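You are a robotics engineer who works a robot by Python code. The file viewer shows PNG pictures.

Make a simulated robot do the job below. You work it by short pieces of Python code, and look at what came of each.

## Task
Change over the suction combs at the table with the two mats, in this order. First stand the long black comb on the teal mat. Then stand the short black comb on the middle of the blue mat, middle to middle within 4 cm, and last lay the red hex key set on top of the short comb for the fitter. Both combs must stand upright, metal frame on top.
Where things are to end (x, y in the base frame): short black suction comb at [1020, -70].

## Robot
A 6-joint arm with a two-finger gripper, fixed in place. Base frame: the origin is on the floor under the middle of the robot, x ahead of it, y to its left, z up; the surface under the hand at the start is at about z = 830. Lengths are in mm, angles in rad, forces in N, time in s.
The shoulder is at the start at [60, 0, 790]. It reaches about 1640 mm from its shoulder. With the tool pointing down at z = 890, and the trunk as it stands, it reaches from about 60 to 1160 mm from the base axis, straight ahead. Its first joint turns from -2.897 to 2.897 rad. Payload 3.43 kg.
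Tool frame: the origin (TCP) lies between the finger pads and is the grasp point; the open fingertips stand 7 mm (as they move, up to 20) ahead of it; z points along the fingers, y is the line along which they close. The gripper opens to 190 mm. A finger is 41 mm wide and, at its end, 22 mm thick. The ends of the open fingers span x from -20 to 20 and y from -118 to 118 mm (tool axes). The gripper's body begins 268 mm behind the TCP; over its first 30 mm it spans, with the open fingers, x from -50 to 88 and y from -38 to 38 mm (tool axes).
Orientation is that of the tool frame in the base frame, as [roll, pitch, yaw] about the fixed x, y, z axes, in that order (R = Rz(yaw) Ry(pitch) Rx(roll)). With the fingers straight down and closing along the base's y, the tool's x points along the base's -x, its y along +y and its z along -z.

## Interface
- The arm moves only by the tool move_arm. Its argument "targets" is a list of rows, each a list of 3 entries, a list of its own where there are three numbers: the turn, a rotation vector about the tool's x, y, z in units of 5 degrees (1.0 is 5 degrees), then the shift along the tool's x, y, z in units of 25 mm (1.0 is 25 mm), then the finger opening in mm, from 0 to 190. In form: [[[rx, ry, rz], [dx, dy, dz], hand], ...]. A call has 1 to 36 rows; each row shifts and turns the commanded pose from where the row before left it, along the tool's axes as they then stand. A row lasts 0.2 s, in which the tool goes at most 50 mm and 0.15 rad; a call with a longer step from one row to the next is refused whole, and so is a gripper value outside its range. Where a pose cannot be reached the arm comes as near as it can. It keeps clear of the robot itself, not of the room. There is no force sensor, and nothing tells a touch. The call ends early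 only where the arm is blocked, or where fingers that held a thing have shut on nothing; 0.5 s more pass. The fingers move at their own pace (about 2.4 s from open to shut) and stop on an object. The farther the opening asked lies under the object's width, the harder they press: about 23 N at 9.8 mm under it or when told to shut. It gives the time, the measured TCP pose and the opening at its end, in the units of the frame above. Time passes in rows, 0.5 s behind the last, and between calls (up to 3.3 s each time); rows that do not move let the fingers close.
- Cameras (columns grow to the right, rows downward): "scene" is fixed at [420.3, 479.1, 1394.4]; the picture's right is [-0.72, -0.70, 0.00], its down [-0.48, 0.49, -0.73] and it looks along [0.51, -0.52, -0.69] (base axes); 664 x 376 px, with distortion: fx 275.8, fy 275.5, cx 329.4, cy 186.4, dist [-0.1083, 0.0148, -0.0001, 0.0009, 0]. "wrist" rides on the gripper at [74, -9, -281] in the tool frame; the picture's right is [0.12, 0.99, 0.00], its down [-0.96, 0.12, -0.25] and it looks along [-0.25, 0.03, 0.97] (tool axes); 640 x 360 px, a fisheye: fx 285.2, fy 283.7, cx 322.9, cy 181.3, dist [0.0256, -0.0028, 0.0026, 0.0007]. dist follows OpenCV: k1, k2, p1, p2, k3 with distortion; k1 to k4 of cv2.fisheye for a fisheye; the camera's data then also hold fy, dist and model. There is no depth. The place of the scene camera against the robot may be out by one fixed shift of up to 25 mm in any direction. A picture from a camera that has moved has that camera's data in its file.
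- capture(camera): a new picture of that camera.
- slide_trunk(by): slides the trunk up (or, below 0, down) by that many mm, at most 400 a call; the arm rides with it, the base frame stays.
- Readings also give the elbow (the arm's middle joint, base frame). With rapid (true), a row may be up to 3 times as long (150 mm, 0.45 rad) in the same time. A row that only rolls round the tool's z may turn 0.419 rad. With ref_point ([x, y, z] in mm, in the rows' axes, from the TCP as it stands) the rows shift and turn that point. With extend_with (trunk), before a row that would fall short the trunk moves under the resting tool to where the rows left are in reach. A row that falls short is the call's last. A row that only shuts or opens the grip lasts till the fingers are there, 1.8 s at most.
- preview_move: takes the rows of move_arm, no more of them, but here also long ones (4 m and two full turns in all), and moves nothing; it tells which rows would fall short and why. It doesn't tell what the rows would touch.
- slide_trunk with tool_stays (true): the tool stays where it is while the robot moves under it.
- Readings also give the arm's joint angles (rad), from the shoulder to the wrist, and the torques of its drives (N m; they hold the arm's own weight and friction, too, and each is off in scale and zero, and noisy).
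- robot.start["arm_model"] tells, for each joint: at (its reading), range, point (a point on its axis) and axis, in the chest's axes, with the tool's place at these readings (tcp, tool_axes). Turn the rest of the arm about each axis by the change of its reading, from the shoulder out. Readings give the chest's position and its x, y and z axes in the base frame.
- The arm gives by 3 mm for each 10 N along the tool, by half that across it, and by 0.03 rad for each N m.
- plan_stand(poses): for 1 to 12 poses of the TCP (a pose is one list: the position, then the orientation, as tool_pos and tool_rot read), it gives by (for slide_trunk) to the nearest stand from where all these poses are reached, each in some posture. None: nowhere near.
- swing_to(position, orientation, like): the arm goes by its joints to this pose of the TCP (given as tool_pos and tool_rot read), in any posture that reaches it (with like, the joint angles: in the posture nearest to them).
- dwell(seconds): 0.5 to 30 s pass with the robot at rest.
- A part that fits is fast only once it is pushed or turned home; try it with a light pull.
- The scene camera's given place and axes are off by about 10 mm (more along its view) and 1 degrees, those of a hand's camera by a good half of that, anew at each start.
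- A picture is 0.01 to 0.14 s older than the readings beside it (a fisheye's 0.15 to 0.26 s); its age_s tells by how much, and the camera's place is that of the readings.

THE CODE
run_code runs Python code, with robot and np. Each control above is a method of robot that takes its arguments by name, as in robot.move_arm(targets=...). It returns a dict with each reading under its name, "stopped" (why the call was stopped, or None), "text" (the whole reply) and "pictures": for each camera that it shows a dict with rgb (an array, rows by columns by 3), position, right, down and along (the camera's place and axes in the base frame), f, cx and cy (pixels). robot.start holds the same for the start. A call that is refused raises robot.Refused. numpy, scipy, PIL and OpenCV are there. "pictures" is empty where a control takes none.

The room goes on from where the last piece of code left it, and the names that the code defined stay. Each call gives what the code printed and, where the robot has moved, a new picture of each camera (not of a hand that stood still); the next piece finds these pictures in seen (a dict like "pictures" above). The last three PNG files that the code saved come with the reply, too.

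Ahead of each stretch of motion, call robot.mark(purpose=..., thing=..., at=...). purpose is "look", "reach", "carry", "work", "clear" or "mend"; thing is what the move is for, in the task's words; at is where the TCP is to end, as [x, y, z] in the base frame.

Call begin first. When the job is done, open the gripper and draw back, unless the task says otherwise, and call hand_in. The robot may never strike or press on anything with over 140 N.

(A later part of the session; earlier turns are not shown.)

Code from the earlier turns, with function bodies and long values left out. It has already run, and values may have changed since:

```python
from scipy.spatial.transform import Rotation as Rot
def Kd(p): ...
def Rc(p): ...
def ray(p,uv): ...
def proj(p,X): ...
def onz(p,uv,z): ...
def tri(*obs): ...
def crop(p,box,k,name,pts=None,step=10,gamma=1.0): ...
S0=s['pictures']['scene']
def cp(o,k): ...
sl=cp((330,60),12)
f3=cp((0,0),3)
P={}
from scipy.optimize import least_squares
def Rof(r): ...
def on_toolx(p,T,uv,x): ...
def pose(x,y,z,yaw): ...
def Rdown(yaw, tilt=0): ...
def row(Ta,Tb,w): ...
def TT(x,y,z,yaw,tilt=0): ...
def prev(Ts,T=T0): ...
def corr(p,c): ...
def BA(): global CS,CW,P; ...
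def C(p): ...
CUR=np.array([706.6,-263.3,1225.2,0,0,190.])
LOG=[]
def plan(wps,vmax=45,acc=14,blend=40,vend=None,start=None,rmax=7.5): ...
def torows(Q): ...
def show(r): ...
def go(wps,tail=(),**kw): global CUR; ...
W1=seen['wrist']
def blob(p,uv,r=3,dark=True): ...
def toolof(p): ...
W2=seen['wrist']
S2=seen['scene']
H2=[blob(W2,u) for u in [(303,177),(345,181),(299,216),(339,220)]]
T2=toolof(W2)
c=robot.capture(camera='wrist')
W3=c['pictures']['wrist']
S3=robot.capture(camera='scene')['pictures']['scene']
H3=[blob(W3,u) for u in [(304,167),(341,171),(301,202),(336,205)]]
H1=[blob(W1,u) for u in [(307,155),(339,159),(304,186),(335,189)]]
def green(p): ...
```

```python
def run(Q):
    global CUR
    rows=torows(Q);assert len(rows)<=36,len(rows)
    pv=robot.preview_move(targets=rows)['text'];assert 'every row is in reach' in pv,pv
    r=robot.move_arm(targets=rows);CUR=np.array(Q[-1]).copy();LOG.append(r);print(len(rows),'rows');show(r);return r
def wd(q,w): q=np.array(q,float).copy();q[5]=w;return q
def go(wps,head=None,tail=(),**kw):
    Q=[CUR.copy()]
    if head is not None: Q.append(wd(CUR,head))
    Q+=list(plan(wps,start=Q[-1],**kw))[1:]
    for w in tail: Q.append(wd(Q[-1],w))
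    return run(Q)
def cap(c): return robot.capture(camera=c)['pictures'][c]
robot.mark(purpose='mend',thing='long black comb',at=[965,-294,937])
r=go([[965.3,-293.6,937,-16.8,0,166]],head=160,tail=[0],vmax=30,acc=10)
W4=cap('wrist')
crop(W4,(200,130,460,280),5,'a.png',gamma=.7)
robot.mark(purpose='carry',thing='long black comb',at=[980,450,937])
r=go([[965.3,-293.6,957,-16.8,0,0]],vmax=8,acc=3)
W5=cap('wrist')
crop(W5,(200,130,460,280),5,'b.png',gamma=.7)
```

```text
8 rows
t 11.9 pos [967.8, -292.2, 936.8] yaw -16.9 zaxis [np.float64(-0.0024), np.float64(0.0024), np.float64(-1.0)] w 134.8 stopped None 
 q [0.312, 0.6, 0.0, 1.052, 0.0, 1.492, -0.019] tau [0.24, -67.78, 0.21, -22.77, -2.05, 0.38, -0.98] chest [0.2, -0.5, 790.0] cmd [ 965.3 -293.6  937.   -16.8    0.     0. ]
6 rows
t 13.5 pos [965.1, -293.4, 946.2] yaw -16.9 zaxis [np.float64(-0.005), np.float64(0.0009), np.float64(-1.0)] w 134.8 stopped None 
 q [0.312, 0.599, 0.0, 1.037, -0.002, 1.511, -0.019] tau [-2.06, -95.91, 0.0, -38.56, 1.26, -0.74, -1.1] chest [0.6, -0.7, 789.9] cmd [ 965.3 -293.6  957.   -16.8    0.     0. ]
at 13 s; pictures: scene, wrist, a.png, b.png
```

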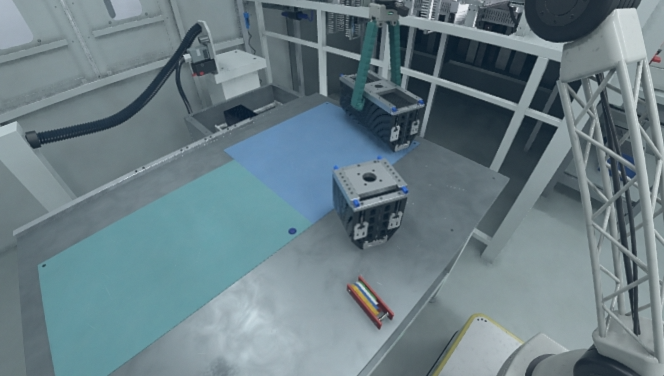

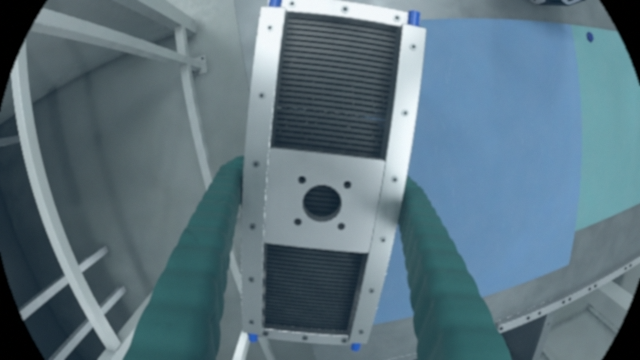

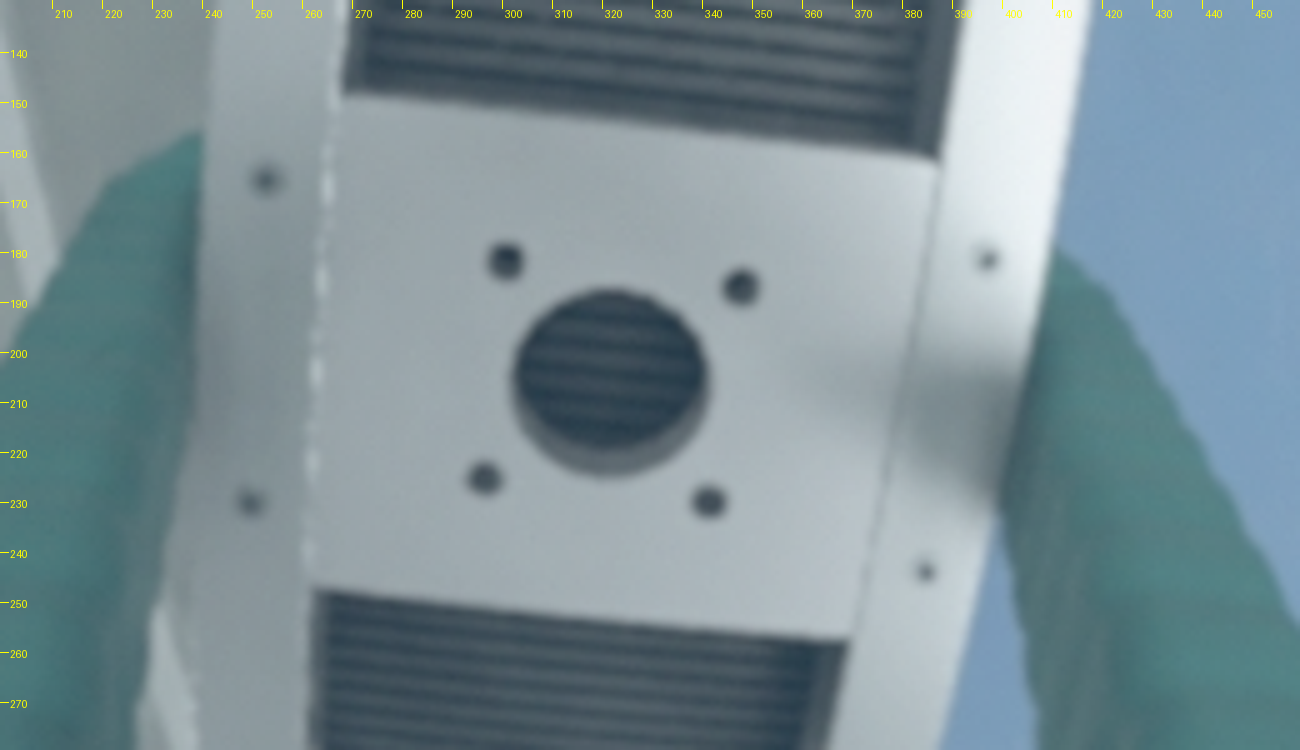

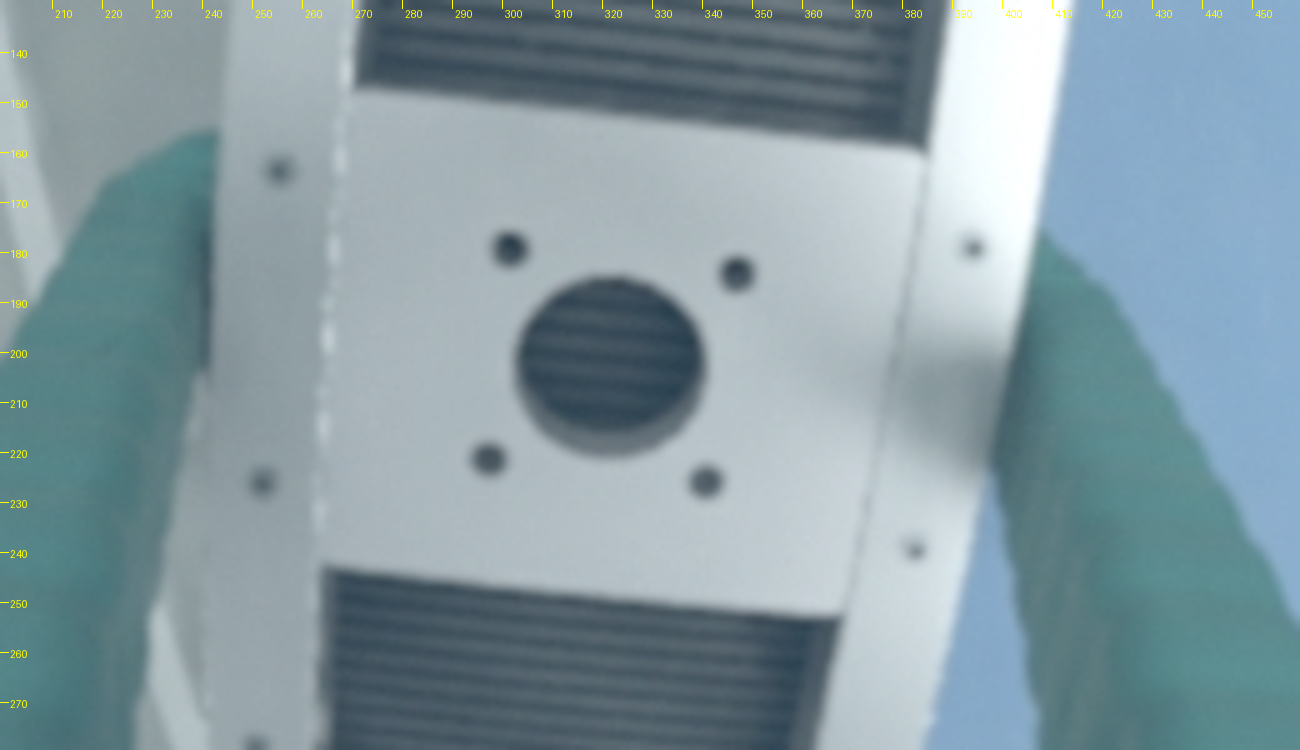

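```python
# long comb model from W1
uvs=[(307,155),(339,159),(304,186),(335,189),(385,61),(379,108),(372.6,155),(365.5,200),(358.6,241),(352,277),(284.6,49),(279,96.6),(274.5,144.5),(271,190),(268.5,232),(267,269)]
X=np.array([onz(C(W1),blob(W1,u,2),1006.8) for u in uvs]);c0=X[:4].mean(0)
Rz=lambda a:Rot.from_euler('z',a,degrees=True).as_matrix()
LM=(X-c0)@Rz(-16.8);print(LM)
def fit(p,M,x0,r0=4,name=None):
    q=C(p);x=np.array(x0,float)
    f=lambda x:proj(q,M@Rot.from_euler('xyz',x[3:],degrees=True).as_matrix().T+x[:3])
    for rr in (r0,2,1):
        U=f(x);ok=(U[:,1]>8)&(U[:,1]<351)&(U[:,0]>8)&(U[:,0]<630)
        B=np.array([blob(p,u,rr) for u in U[ok]])
        o=least_squares(lambda x:(f(x)[ok]-B).ravel(),x,loss='soft_l1',f_scale=.5);x=o.x
    T=toolof(p);print(name,'pose',np.round(x,2).tolist(),'rms %.2f'%np.sqrt((o.fun**2).mean()),'in tool',T[1].T@(x[:3]-T[0]),'tool',T[0]);return x
W6=seen['wrist']
for n,W in dict(W2=W2,W3=W3,W4=W4,W5=W5,W6=W6).items(): xl=fit(W,LM,[966,-294,1007,0,0,-16.8],name=n)
crop(seen['scene'],(330,40,440,160),10,'b.png',gamma=.6)
```

```text
[[ -17.9  -17.9    0. ]
 [ -17.8   17.7    0. ]
 [  17.9  -17.7    0. ]
 [  17.8   17.8    0. ]
 [-132.8   54.8    0. ]
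 [ -79.7   54.9    0. ]
 [ -26.4   54.9    0. ]
 [  26.9   54.9    0. ]
 [  80.4   55.2    0. ]
 [ 133.8   55.1    0. ]
 [-132.8  -55.     0. ]
 [ -79.6  -55.2    0. ]
 [ -26.2  -55.3    0. ]
 [  27.2  -55.3    0. ]
 [  80.6  -55.4    0. ]
 [ 134.2  -55.2    0. ]]
W2 pose [964.68, -294.26, 1007.38, -0.11, 0.12, -16.91] rms 0.22 in tool [ -0.9   0.8 -45. ] tool [ 963.8 -294.9  962.4]
W3 pose [965.48, -293.09, 1008.79, -0.08, 0.17, -16.97] rms 0.10 in tool [-1.4  0.6 -5.3] tool [ 964.  -293.2 1003.5]
W4 pose [965.96, -291.42, 1008.46, -0.08, 0.11, -16.94] rms 0.46 in tool [  1.3   1.  -71.4] tool [ 966.7 -292.8  937.1]
W5 pose [964.95, -293.3, 1009.39, -0.28, -0.08, -16.86] rms 0.39 in tool [  1.    1.1 -62.6] tool [ 965.4 -294.8  946.8]
W6 pose [964.92, -293.35, 1009.38, -0.25, -0.09, -16.88] rms 0.41 in tool [  1.    1.  -62.6] tool [ 965.4 -294.8  946.8]
at 13 s; pictures: b.png
```

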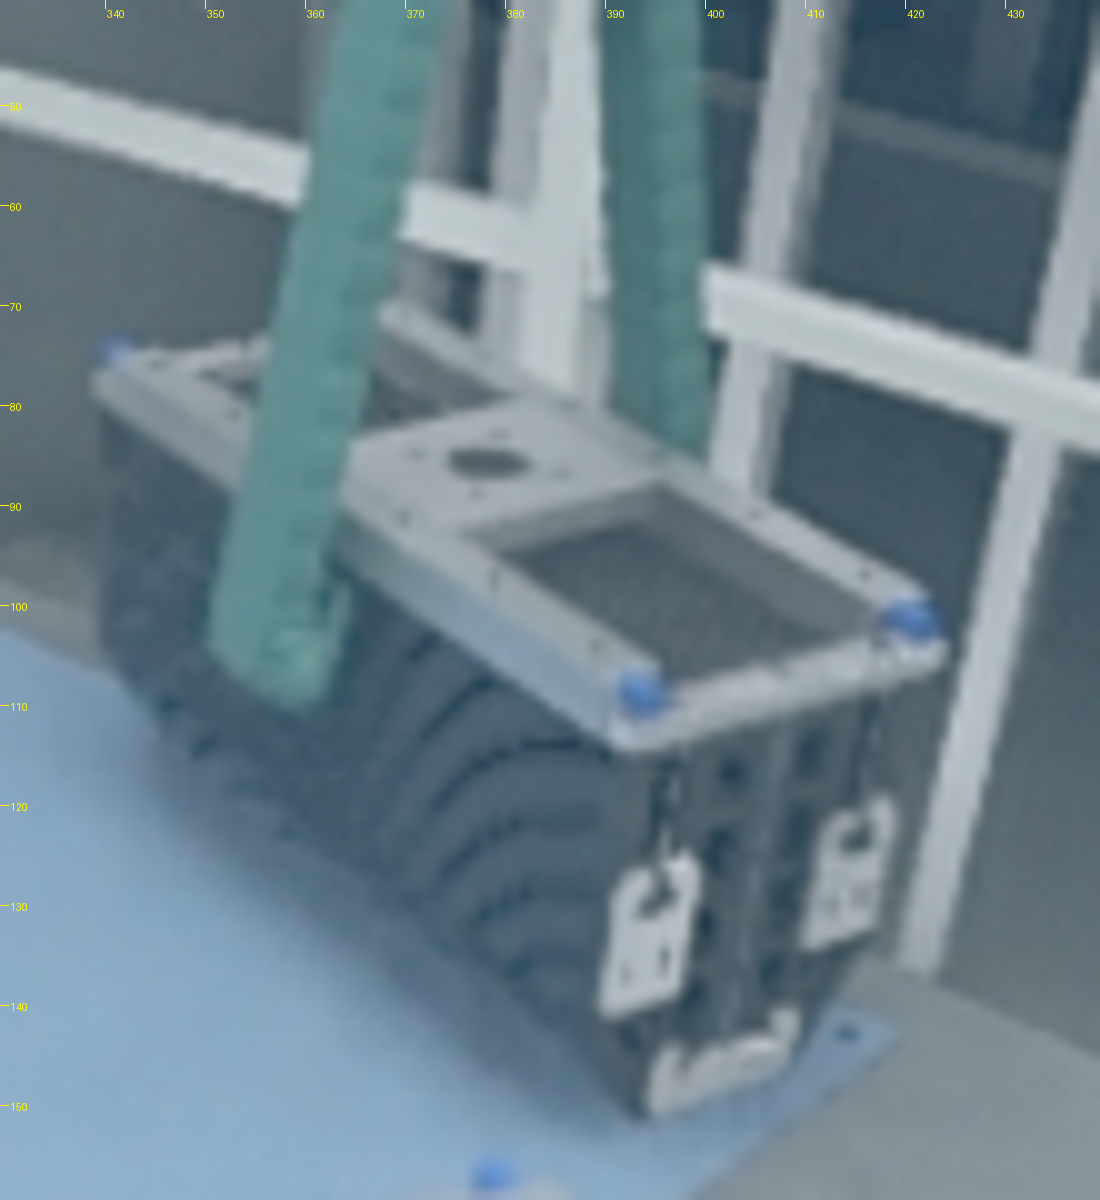

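```python
r=go([[965.3,-293.6,977,-16.8,0,0]],vmax=8,acc=3)
W7=cap('wrist');T=toolof(W7)
xl=fit(W7,LM,[965,-293.5,T[0][2]+58,0,0,-16.8],name='W7')
crop(cap('scene'),(330,40,440,160),10,'b.png',gamma=.6)
```

```text
6 rows
t 15.1 pos [967.2, -293.2, 958.1] yaw -16.8 zaxis [np.float64(0.003), np.float64(-0.0003), np.float64(-1.0)] w 134.8 stopped None 
 q [0.314, 0.595, 0.0, 1.016, 0.0, 1.525, -0.019] tau [-2.48, -113.58, 0.43, -50.25, -0.2, 6.31, -1.03] chest [0.1, -1.7, 789.4] cmd [ 965.3 -293.6  977.   -16.8    0.     0. ]
W7 pose [965.99, -293.23, 1014.25, -0.14, -0.03, -16.94] rms 0.35 in tool [  1.    0.9 -54.8] tool [ 966.9 -294.6  959.4]
at 15 s; pictures: scene, wrist, b.png
```

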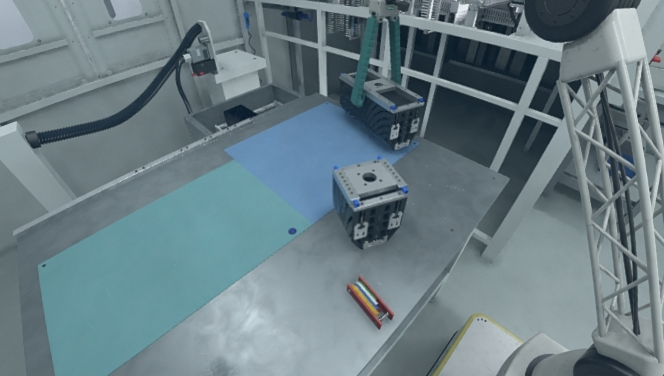

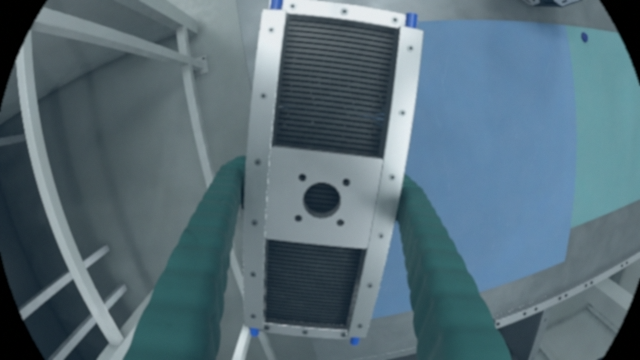

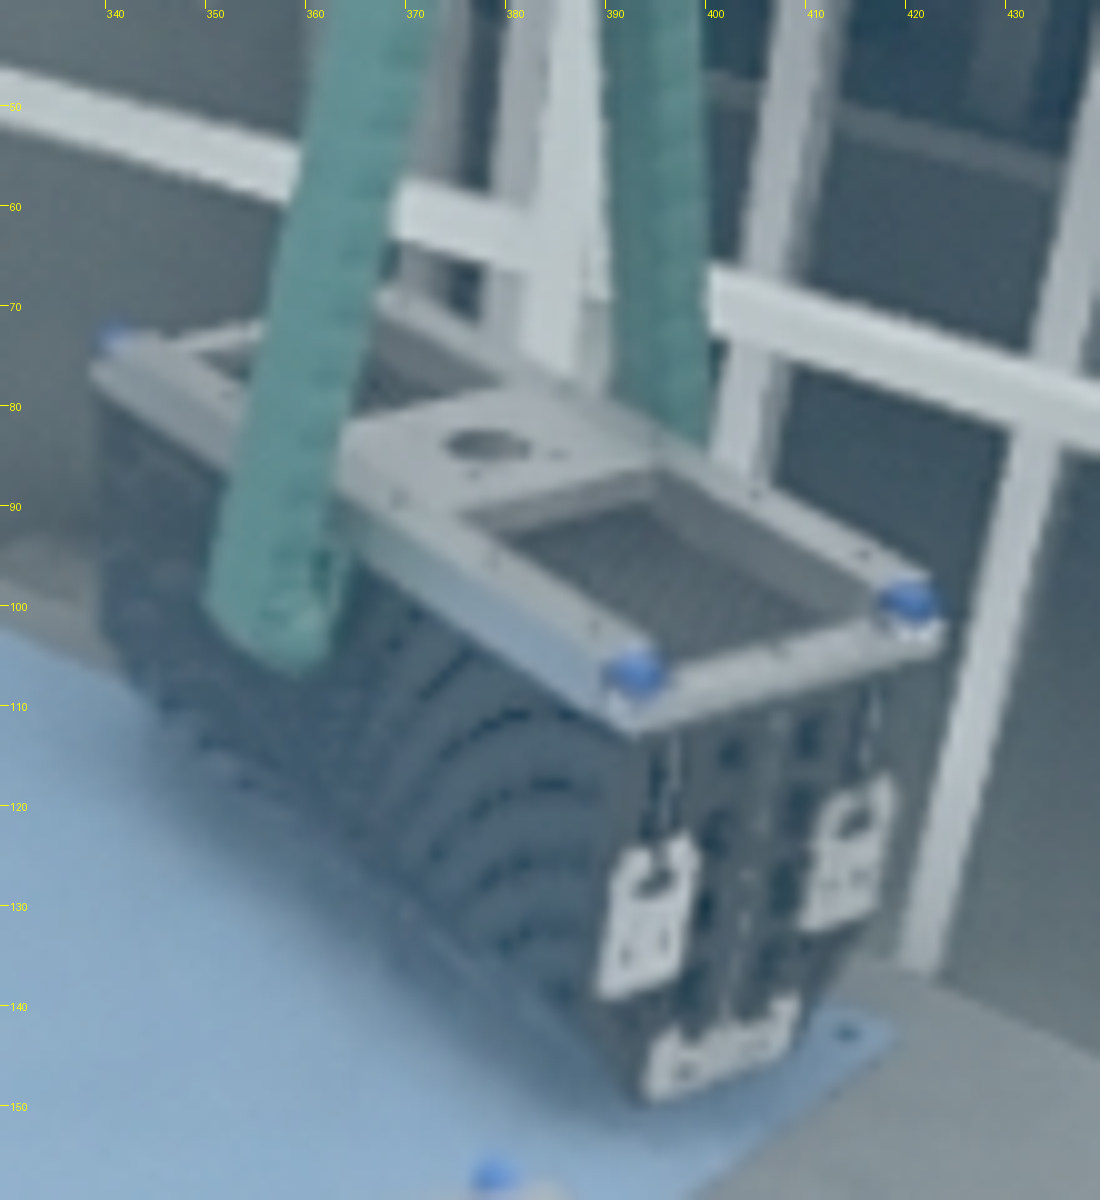

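```python
r=robot.dwell(seconds=0.5);show(r);print(r['text'])
W8=cap('wrist');T=toolof(W8)
xl=fit(W8,LM,[965,-293.5,T[0][2]+55,0,0,-16.8],name='W8')
crop(cap('scene'),(200,130,340,260),9,'a.png',gamma=.9)
crop(W8,(500,0,640,260),5,'b.png',gamma=.9)
```

```text
t 15.6 pos [965.7, -292.6, 961.2] yaw -16.8 zaxis [np.float64(0.005), np.float64(-0.0009), np.float64(-1.0)] w 134.8 stopped None 
 q [0.312, 0.59, 0.0, 1.021, 0.0, 1.524, -0.019] tau [-2.61, -108.26, 0.95, -47.54, -0.28, -0.7, -0.96] chest [-0.3, -1.6, 789.5] cmd [ 965.3 -293.6  977.   -16.8    0.     0. ]
time_s: 15.6
tool_pos: [965.7, -292.6, 961.2]
tool_rot: [3.141, 0.005, 2.848]
width: 134.8
joint angles: [0.312, 0.59, 0.0, 1.021, 0.0, 1.524, -0.019]
joint torques: [-2.61, -108.26, 0.95, -47.54, -0.28, -0.7, -0.96]
elbow: [471.4, -134.5, 1352.4]
trunk travel left (down, up): [-165.0, 75.0]
chest position: [-0.3, -1.6, 789.5]
chest axes: [[1.0, 0.0, -0.0012], [0.0, 1.0, 0.0004], [0.0012, -0.0004, 1.0]]
W8 pose [961.95, -291.92, 1016.22, -0.07, -0.06, -17.0] rms 0.35 in tool [  1.1   0.9 -54.9] tool [ 963.  -293.2  961.4]
at 16 s; pictures: scene, wrist, a.png, b.png
```

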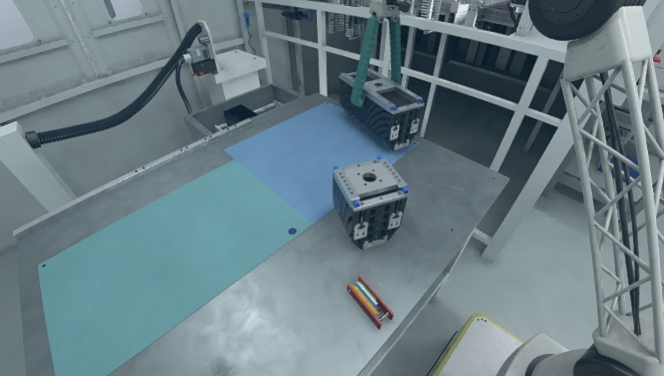

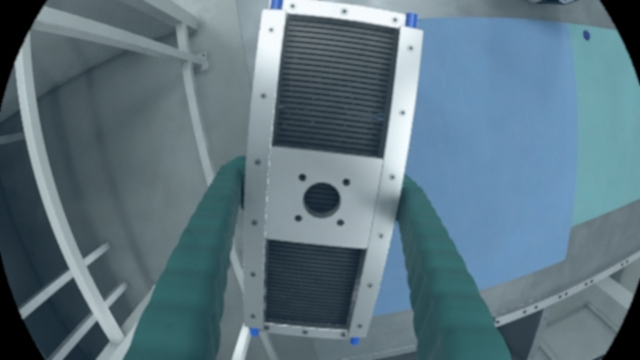

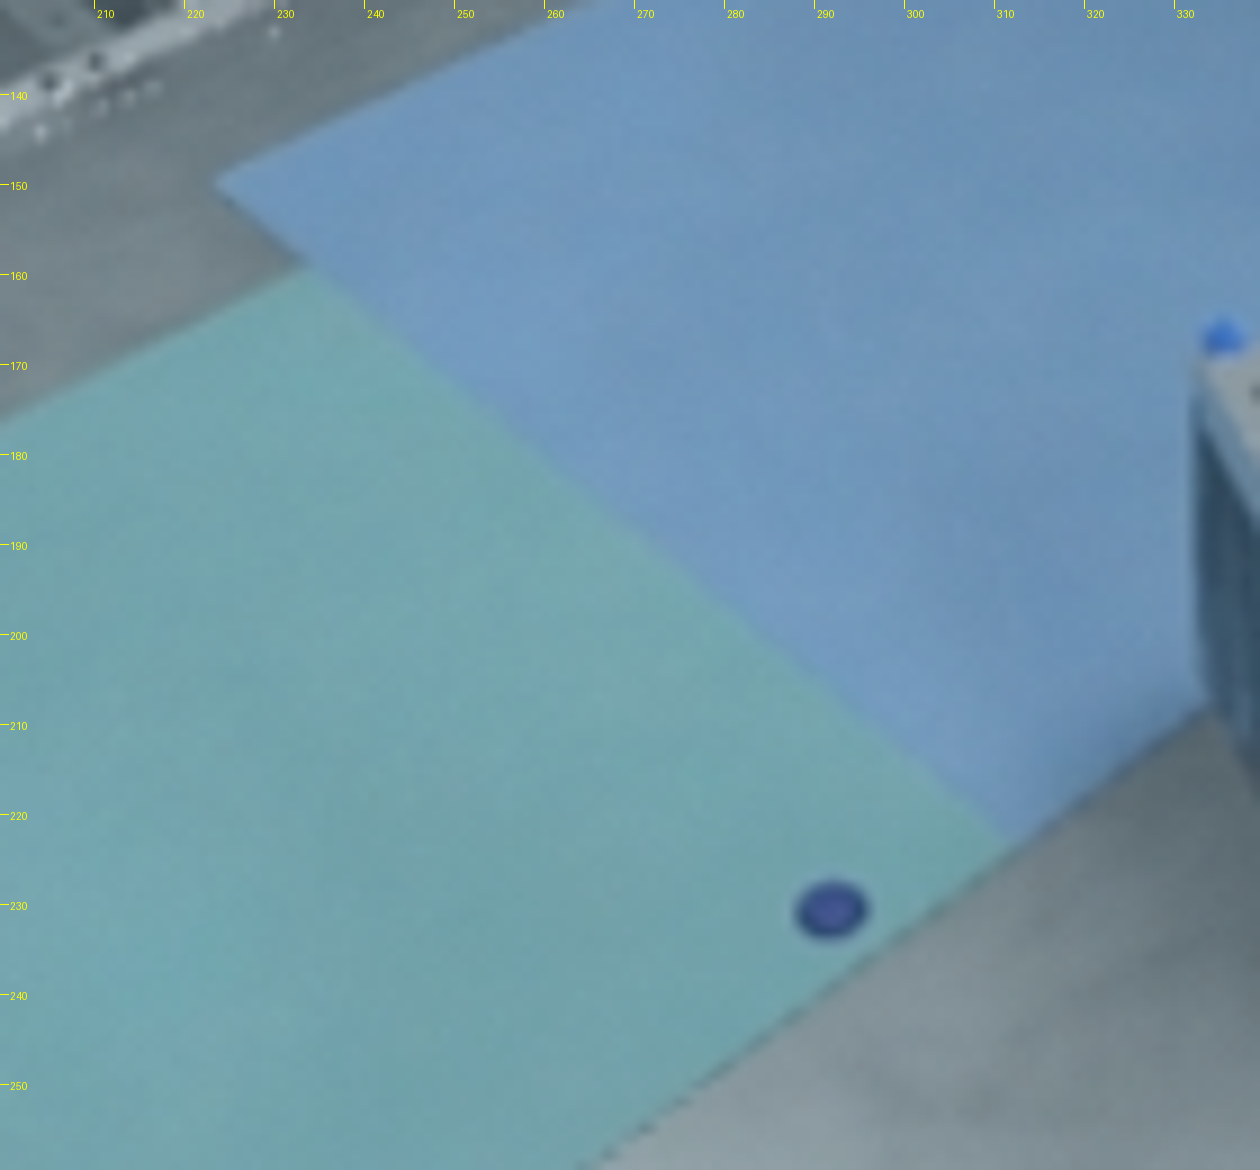

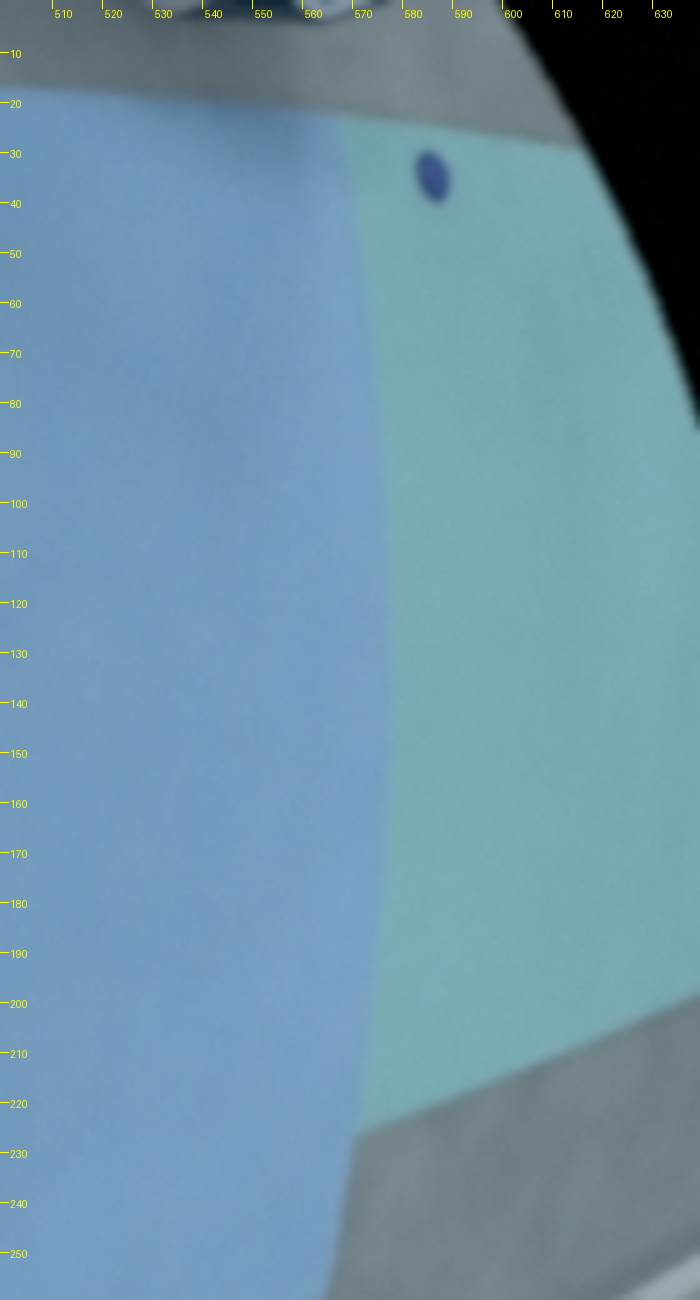

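```python
robot.mark(purpose='carry',thing='long black comb',at=[984,400,953])
r=go([[968,-270,986,-16,0,0],[1003,60,986,-4,0,0],[984,400,984,2,0,0]],vmax=26,acc=3.5,blend=[15,160])
W9=cap('wrist');T=toolof(W9)
xl=fit(W9,LM,list(T[0]+T[1]@np.array([1,1,-55.]))+[0,0,2],name='W9')
```

```text
35 rows
t 23.1 pos [986.0, 402.3, 967.2] yaw 2.1 zaxis [np.float64(0.0151), np.float64(-0.002), np.float64(-0.9999)] w 134.8 stopped None 
 q [-0.412, 0.702, 0.0, 0.796, -0.007, 1.628, 0.375] tau [-4.51, -126.42, 1.01, -43.53, -0.45, -1.38, -0.91] chest [1.0, 1.4, 789.5] cmd [984. 400. 984.   2.   0.   0.]
W9 pose [986.21, 403.45, 1024.44, 0.67, 4.39, 2.64] rms 2.43 in tool [ -0.6   2.3 -58.1] tool [986.8 401.  966.3]
at 23 s; pictures: scene, wrist
```

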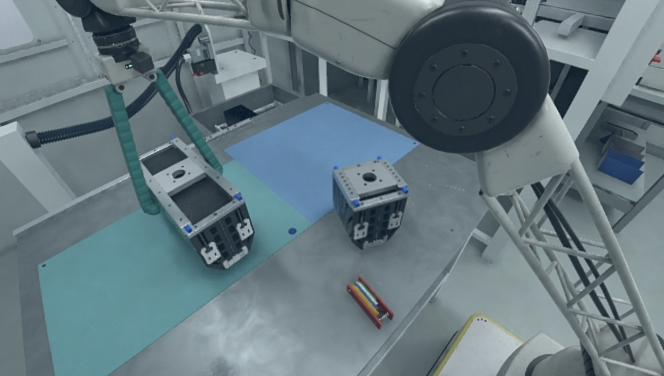

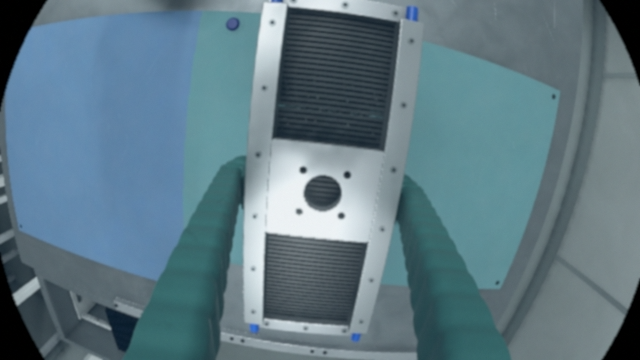

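```python
W10=seen['wrist'];T=toolof(W10)
xl=fit(W10,LM,list(T[0]+T[1]@np.array([7,1,-55.]))+[0,0,2],name='W10')
xl=fit(W9,LM,list(T[0]+T[1]@np.array([7,1,-55.]))+[0,0,2],name='W9')
crop(seen['scene'],(110,110,290,290),7,'a.png',gamma=.7)
print([onz(C(W10),u,834) for u in [(559,91),(500,289),(201,12),(15,229)]])
```

```text
W10 pose [978.51, 401.72, 1021.08, -0.23, -0.77, 1.97] rms 0.21 in tool [  7.2   0.9 -54.9] tool [986.8 401.  966.3]
W9 pose [978.52, 401.73, 1021.08, -0.24, -0.77, 1.97] rms 0.21 in tool [  7.2   0.9 -54.9] tool [986.8 401.  966.3]
[array([790.3, 800.2, 834. ]), array([1192.8,  803. ,  834. ]), array([786.6, 189.6, 834. ]), array([1268.9, -366.1,  834. ])]
at 23 s; pictures: a.png
```

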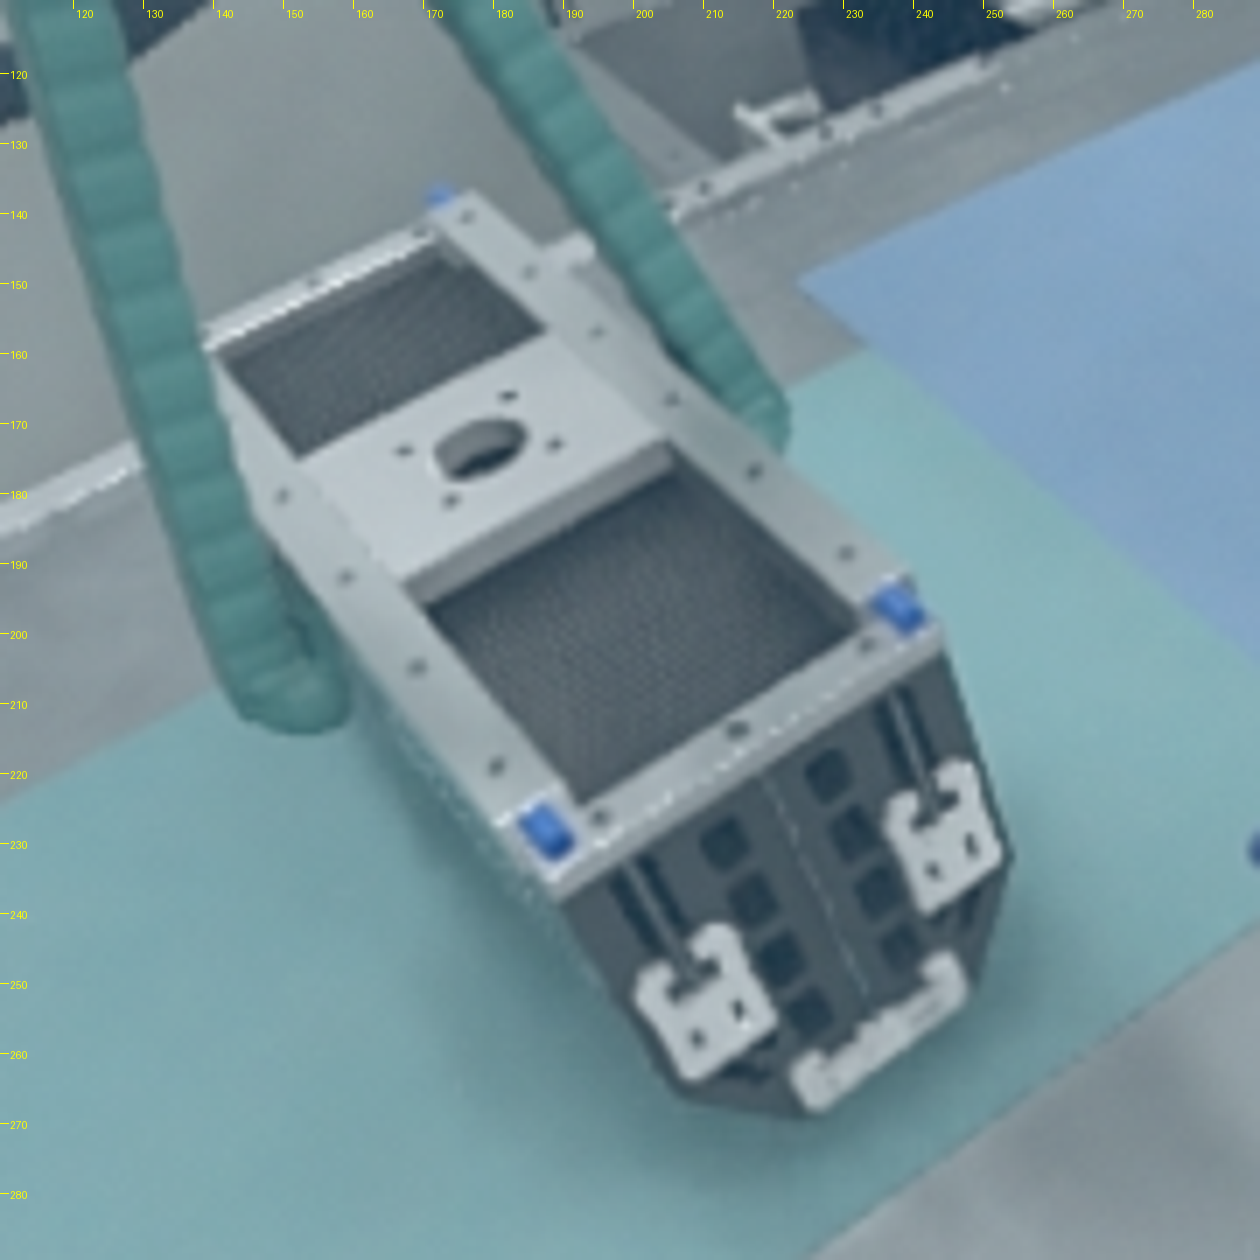

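```python
r=go([[986,400,952,2,0,0]],vmax=7,acc=3)
W=cap('wrist');T=toolof(W)
xl=fit(W,LM,list(T[0]+T[1]@np.array([7,1,-55.]))+[0,0,2],name='down')
```

```text
7 rows
t 24.7 pos [984.9, 400.9, 953.6] yaw 2.3 zaxis [np.float64(0.002), np.float64(0.0007), np.float64(-1.0)] w 134.8 stopped None 
 q [-0.407, 0.709, 0.0, 0.815, 0.0, 1.616, 0.367] tau [-3.63, -85.65, 0.3, -28.4, 0.21, -1.45, -0.6] chest [2.0, 0.8, 790.5] cmd [986. 400. 952.   2.   0.   0.]
down pose [977.4, 400.53, 1007.64, 0.13, 0.13, 2.28] rms 0.30 in tool [  7.7   0.9 -55.4] tool [985.4 400.1 952.2]
at 25 s; pictures: scene, wrist
```

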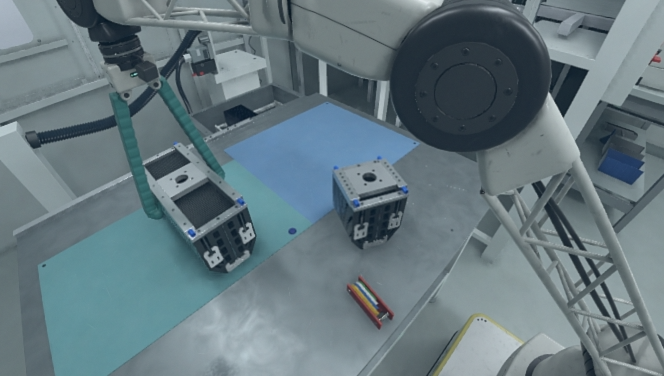

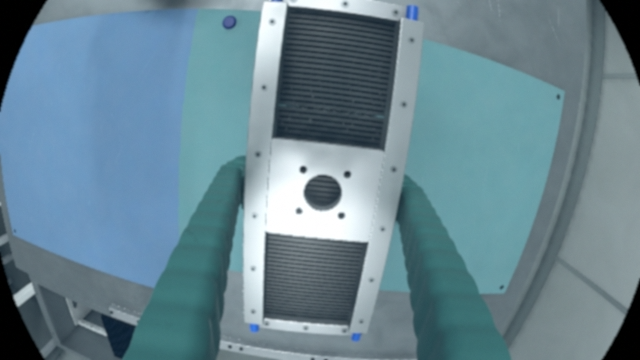

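```python
robot.mark(purpose='clear',thing='long black comb',at=[986,400,952])
r=run([CUR,wd(CUR,176)])
assert r['width']>168
robot.mark(purpose='reach',thing='short black comb',at=[683,106,947])
r=go([[935,398,1055,2,0,180],[683.4,105.8,1050,-25.6,0,180]],blend=28,vmax=42,acc=13)
```

```text
1 rows
t 26.0 pos [986.0, 399.1, 951.4] yaw 2.2 zaxis [np.float64(0.0041), np.float64(-0.0014), np.float64(-1.0)] w 176.3 stopped None 
 q [-0.408, 0.709, 0.0, 0.817, 0.0, 1.613, 0.368] tau [-2.79, -76.37, 0.21, -22.83, -0.35, -0.5, -0.86] chest [2.0, 0.6, 790.2] cmd [986. 400. 952.   2.   0. 176.]
15 rows
t 29.4 pos [682.7, 104.6, 1049.8] yaw -25.5 zaxis [np.float64(0.0043), np.float64(0.002), np.float64(-1.0)] w 179.2 stopped None 
 q [-0.168, 0.096, 0.0, 1.614, 0.0, 1.426, 0.611] tau [-2.63, -32.77, 0.53, -24.9, -0.13, -0.34, -0.91] chest [2.0, 0.5, 790.1] cmd [ 683.4  105.8 1050.   -25.6    0.   180. ]
at 29 s; pictures: scene, wrist
```

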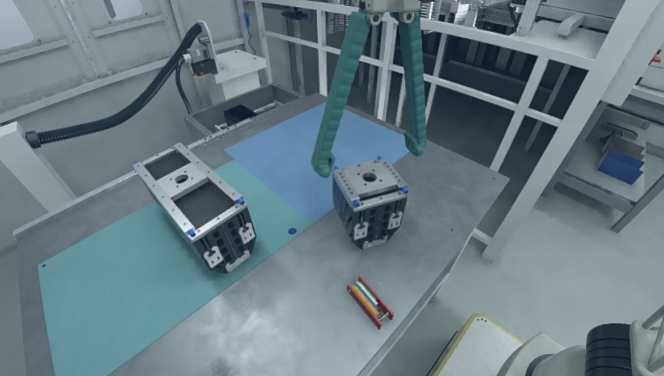

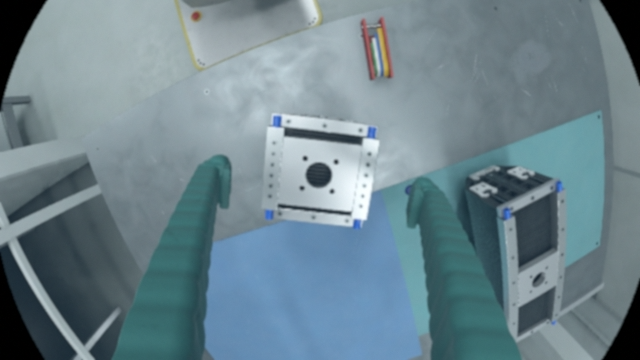

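```python
W11=seen['wrist'];S11=seen['scene']
SM=np.array([[x,y,0] for x in(-17.85,17.85) for y in(-17.8,17.8)]+[[x,y,0] for x in np.linspace(-32.2,32.2,6) for y in(-55.1,55.1)])
xs=fit(W11,SM,[683.4,105.8,1006,0,0,-25.6],name='short')
U=proj(C(W11),SM@Rot.from_euler('xyz',xs[3:],degrees=True).as_matrix().T+xs[:3])
crop(W11,(250,100,390,240),8,'a.png',pts=U)
crop(W11,(345,5,410,90),14,'b.png',pts=proj(C(W11),[P[k] for k in P if k.startswith('key')]))
B=np.array([onz(C(S0),uv,834) for uv in (f3(672,452),f3(980,305),sl(1080,995),f3(935,671))]);print(B,B.mean(0))
```

```text
short pose [682.64, 102.26, 1004.34, -0.66, -0.31, -25.74] rms 0.11 in tool [-1.3 -2.  45.1] tool [ 682.   104.7 1049.5]
[[1260.5  189.8  834. ]
 [1268.9 -332.6  834. ]
 [ 786.9 -335.5  834. ]
 [ 787.8  192.4  834. ]] [1026.   -71.5  834. ]
at 29 s; pictures: a.png, b.png
```

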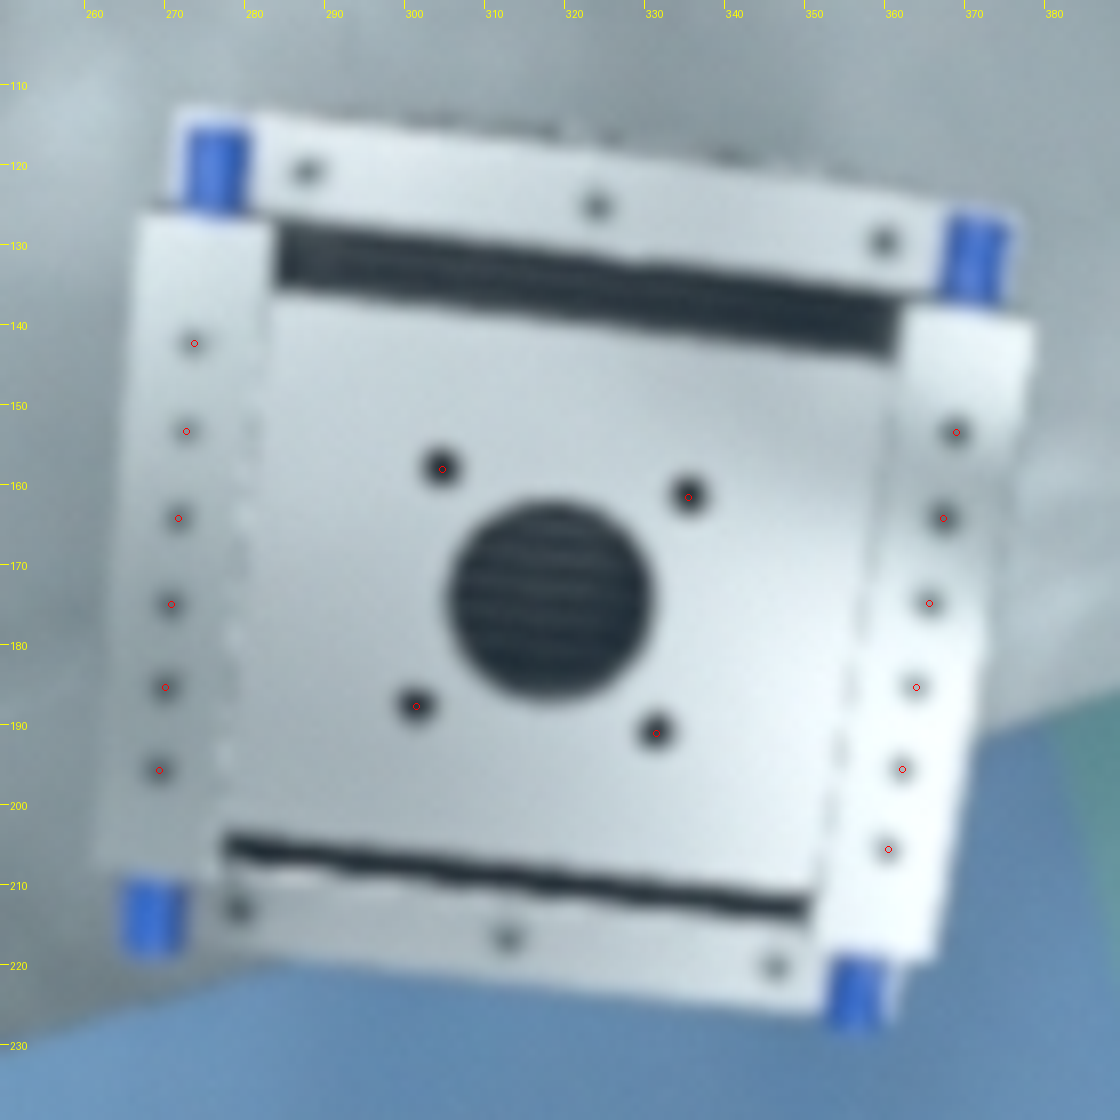

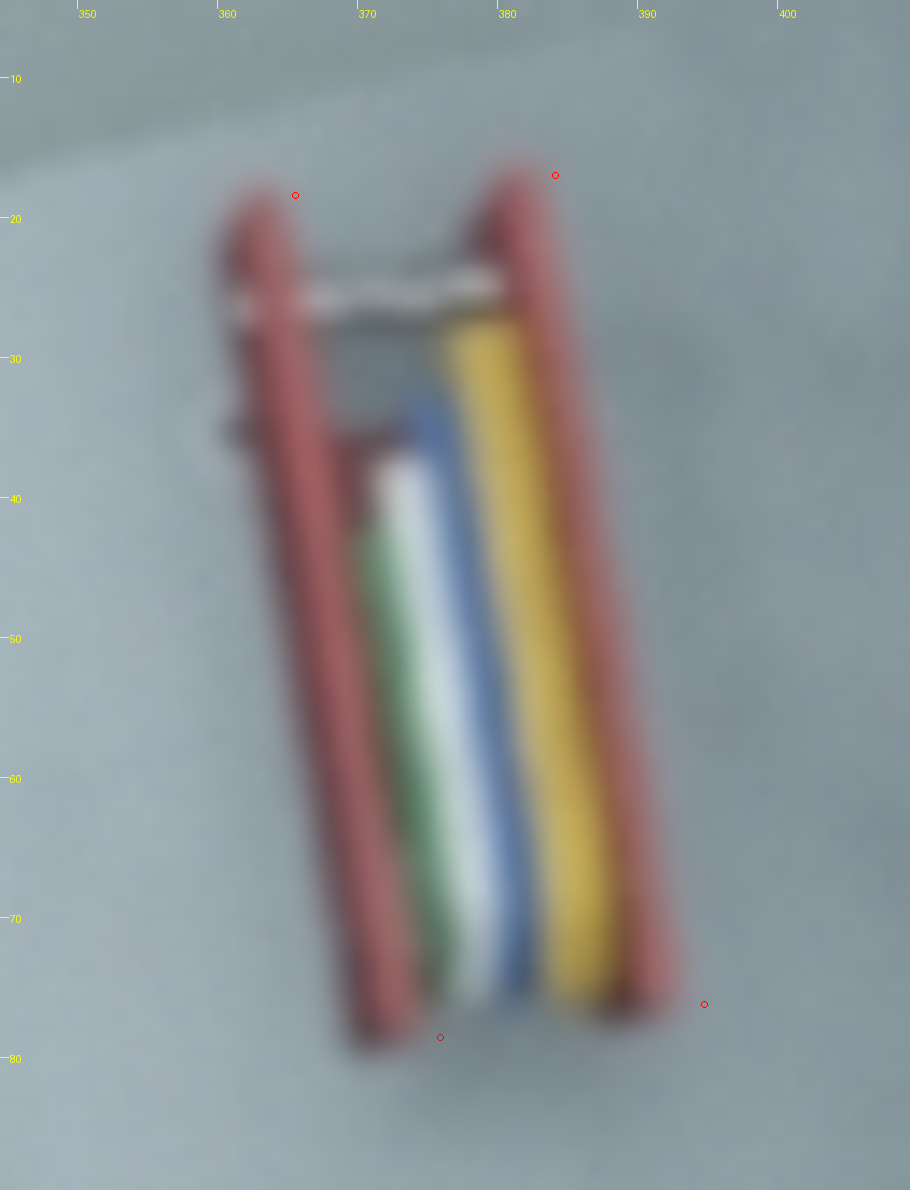

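```python
robot.mark(purpose='reach',thing='short black comb',at=[683,102,945])
r=go([[682.9,102.1,945.5,-25.8,0,166]],tail=[0],vmax=32,acc=10)
W=cap('wrist');T=toolof(W)
xs=fit(W,SM,[682.6,102.2,1004.5,0,0,-25.7],name='gripped',r0=3)
assert 130<r['width']<137.5
robot.mark(purpose='carry',thing='short black comb',at=[1022,-70,949])
r=go([[684,101.5,980,-25.6,0,0]],vmax=14,acc=5)
W=cap('wrist');T=toolof(W)
xs=fit(W,SM,list(T[0]+T[1]@np.array([0,1,-57.]))+[0,0,-25.6],name='lifted',r0=3)
```

```text
8 rows
t 32.5 pos [682.4, 103.4, 945.6] yaw -25.9 zaxis [np.float64(-0.0042), np.float64(-0.0042), np.float64(-1.0)] w 135.3 stopped None 
 q [-0.166, 0.122, 0.0, 1.791, -0.003, 1.234, 0.62] tau [-2.0, -33.03, 0.68, -23.58, -1.31, 1.24, -0.45] chest [2.0, 0.5, 790.2] cmd [682.9 102.1 945.5 -25.8   0.    0. ]
gripped pose [683.68, 103.0, 1007.04, -0.35, -0.19, -25.73] rms 0.42 in tool [ -1.5   0.8 -61.8] tool [681.9 102.6 945.3]
6 rows
t 34.1 pos [684.4, 102.4, 979.1] yaw -25.5 zaxis [np.float64(-0.0015), np.float64(-0.0032), np.float64(-1.0)] w 135.3 stopped None 
 q [-0.164, 0.11, 0.0, 1.737, -0.003, 1.295, 0.611] tau [-2.1, -45.72, 0.2, -33.23, -0.09, -0.3, -1.01] chest [2.3, 0.5, 790.1] cmd [684.  101.5 980.  -25.6   0.    0. ]
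lifted pose [684.38, 102.33, 1039.73, -0.21, -0.48, -25.31] rms 0.39 in tool [ -1.5   0.7 -61.7] tool [682.8 102.  978. ]
at 34 s; pictures: scene, wrist
```

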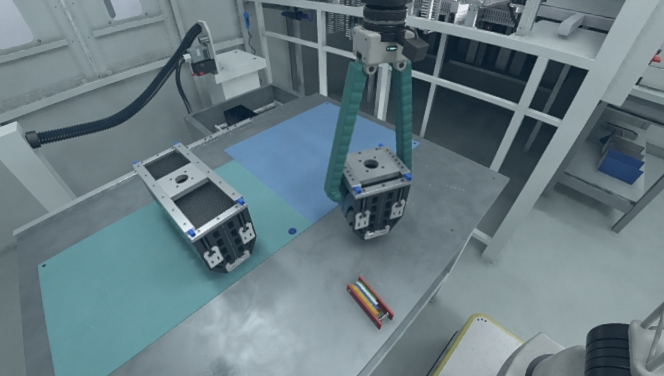

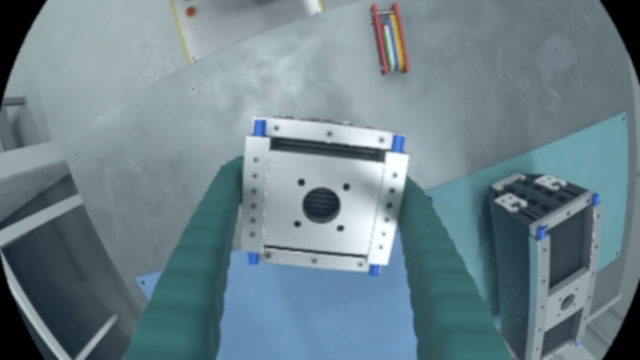

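```python
W12=seen['wrist']
Q=list(plan([[1020,-71,978,0,0,0],[1020,-71,945,0,0,0]],blend=20,vmax=32,acc=6,vend=2))
r=run(Q)
W=cap('wrist');T=toolof(W)
xs=fit(W,SM,list(T[0]+T[1]@np.array([-1,1,-61.]))+[0,0,0],name='down',r0=3)
```

```text
24 rows
t 39.2 pos [1019.7, -69.6, 948.4] yaw -0.1 zaxis [np.float64(-0.003), np.float64(-0.0016), np.float64(-1.0)] w 135.3 stopped None 
 q [0.072, 0.62, 0.0, 0.997, -0.003, 1.529, -0.068] tau [0.13, -79.9, 0.21, -27.74, -1.39, 0.62, -0.79] chest [2.2, 0.4, 790.3] cmd [1020.  -71.  945.    0.    0.    0.]
down pose [1022.1, -67.35, 1009.14, -0.37, -0.17, -0.12] rms 0.41 in tool [ -1.4   0.8 -61.7] tool [1020.6  -68.4  947.5]
at 39 s; pictures: scene, wrist
```

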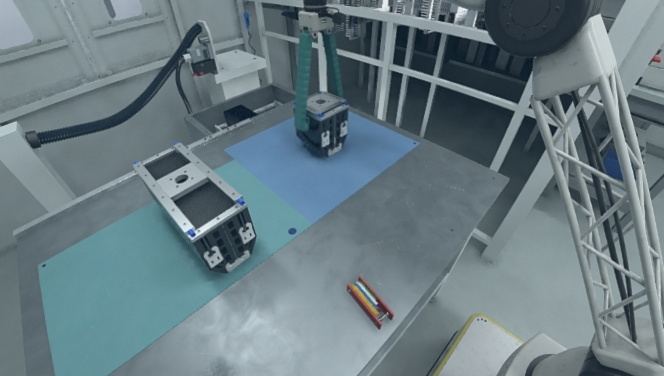

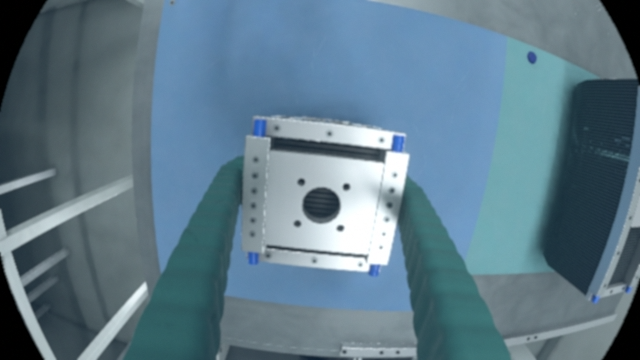

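```python
wk=cp((345,5),14)
KK=np.array([onz(C(W11),wk(*u),859) for u in [(260,195),(517,172),(393,1035),(655,1005)]]);kc=KK.mean(0)
d=KK[2:].mean(0)-KK[:2].mean(0);ky=np.degrees(np.arctan2(d[1],d[0]));print(KK,kc,ky)
robot.mark(purpose='clear',thing='short black comb',at=[1020,-71,945])
r=run([CUR,wd(CUR,174)])
assert r['width']>168
robot.mark(purpose='reach',thing='red hex key set',at=[float(kc[0]),float(kc[1]),855])
r=go([[880,-70,1010,0,0,174],[kc[0]+2,kc[1],915,ky,0,80]],blend=45,vmax=46,acc=13)
```

```text
[[488.6 244.4 859. ]
 [493.8 275.1 859. ]
 [590.3 226.  859. ]
 [595.6 257.3 859. ]] [542.1 250.7 859. ] -10.119823241776063
1 rows
t 40.4 pos [1019.7, -71.6, 944.5] yaw 0.0 zaxis [np.float64(-0.001), np.float64(-0.0016), np.float64(-1.0)] w 174.1 stopped None 
 q [0.073, 0.616, 0.0, 1.009, -0.002, 1.515, -0.075] tau [-2.64, -71.31, 0.35, -23.7, -0.1, -0.43, -0.98] chest [2.0, 0.4, 790.1] cmd [1020.  -71.  945.    0.    0.  174.]
17 rows
t 44.3 pos [543.3, 249.9, 914.4] yaw -9.9 zaxis [np.float64(-0.0007), np.float64(0.0017), np.float64(-1.0)] w 81.5 stopped None 
 q [-0.478, 0.014, 0.0, 1.981, 0.0, 1.147, 0.651] tau [-3.1, -24.15, 1.56, -23.67, -0.32, -0.21, -0.98] chest [1.9, 0.5, 790.1] cmd [544.1 250.7 915.  -10.1   0.   80. ]
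at 44 s; pictures: scene, wrist
```

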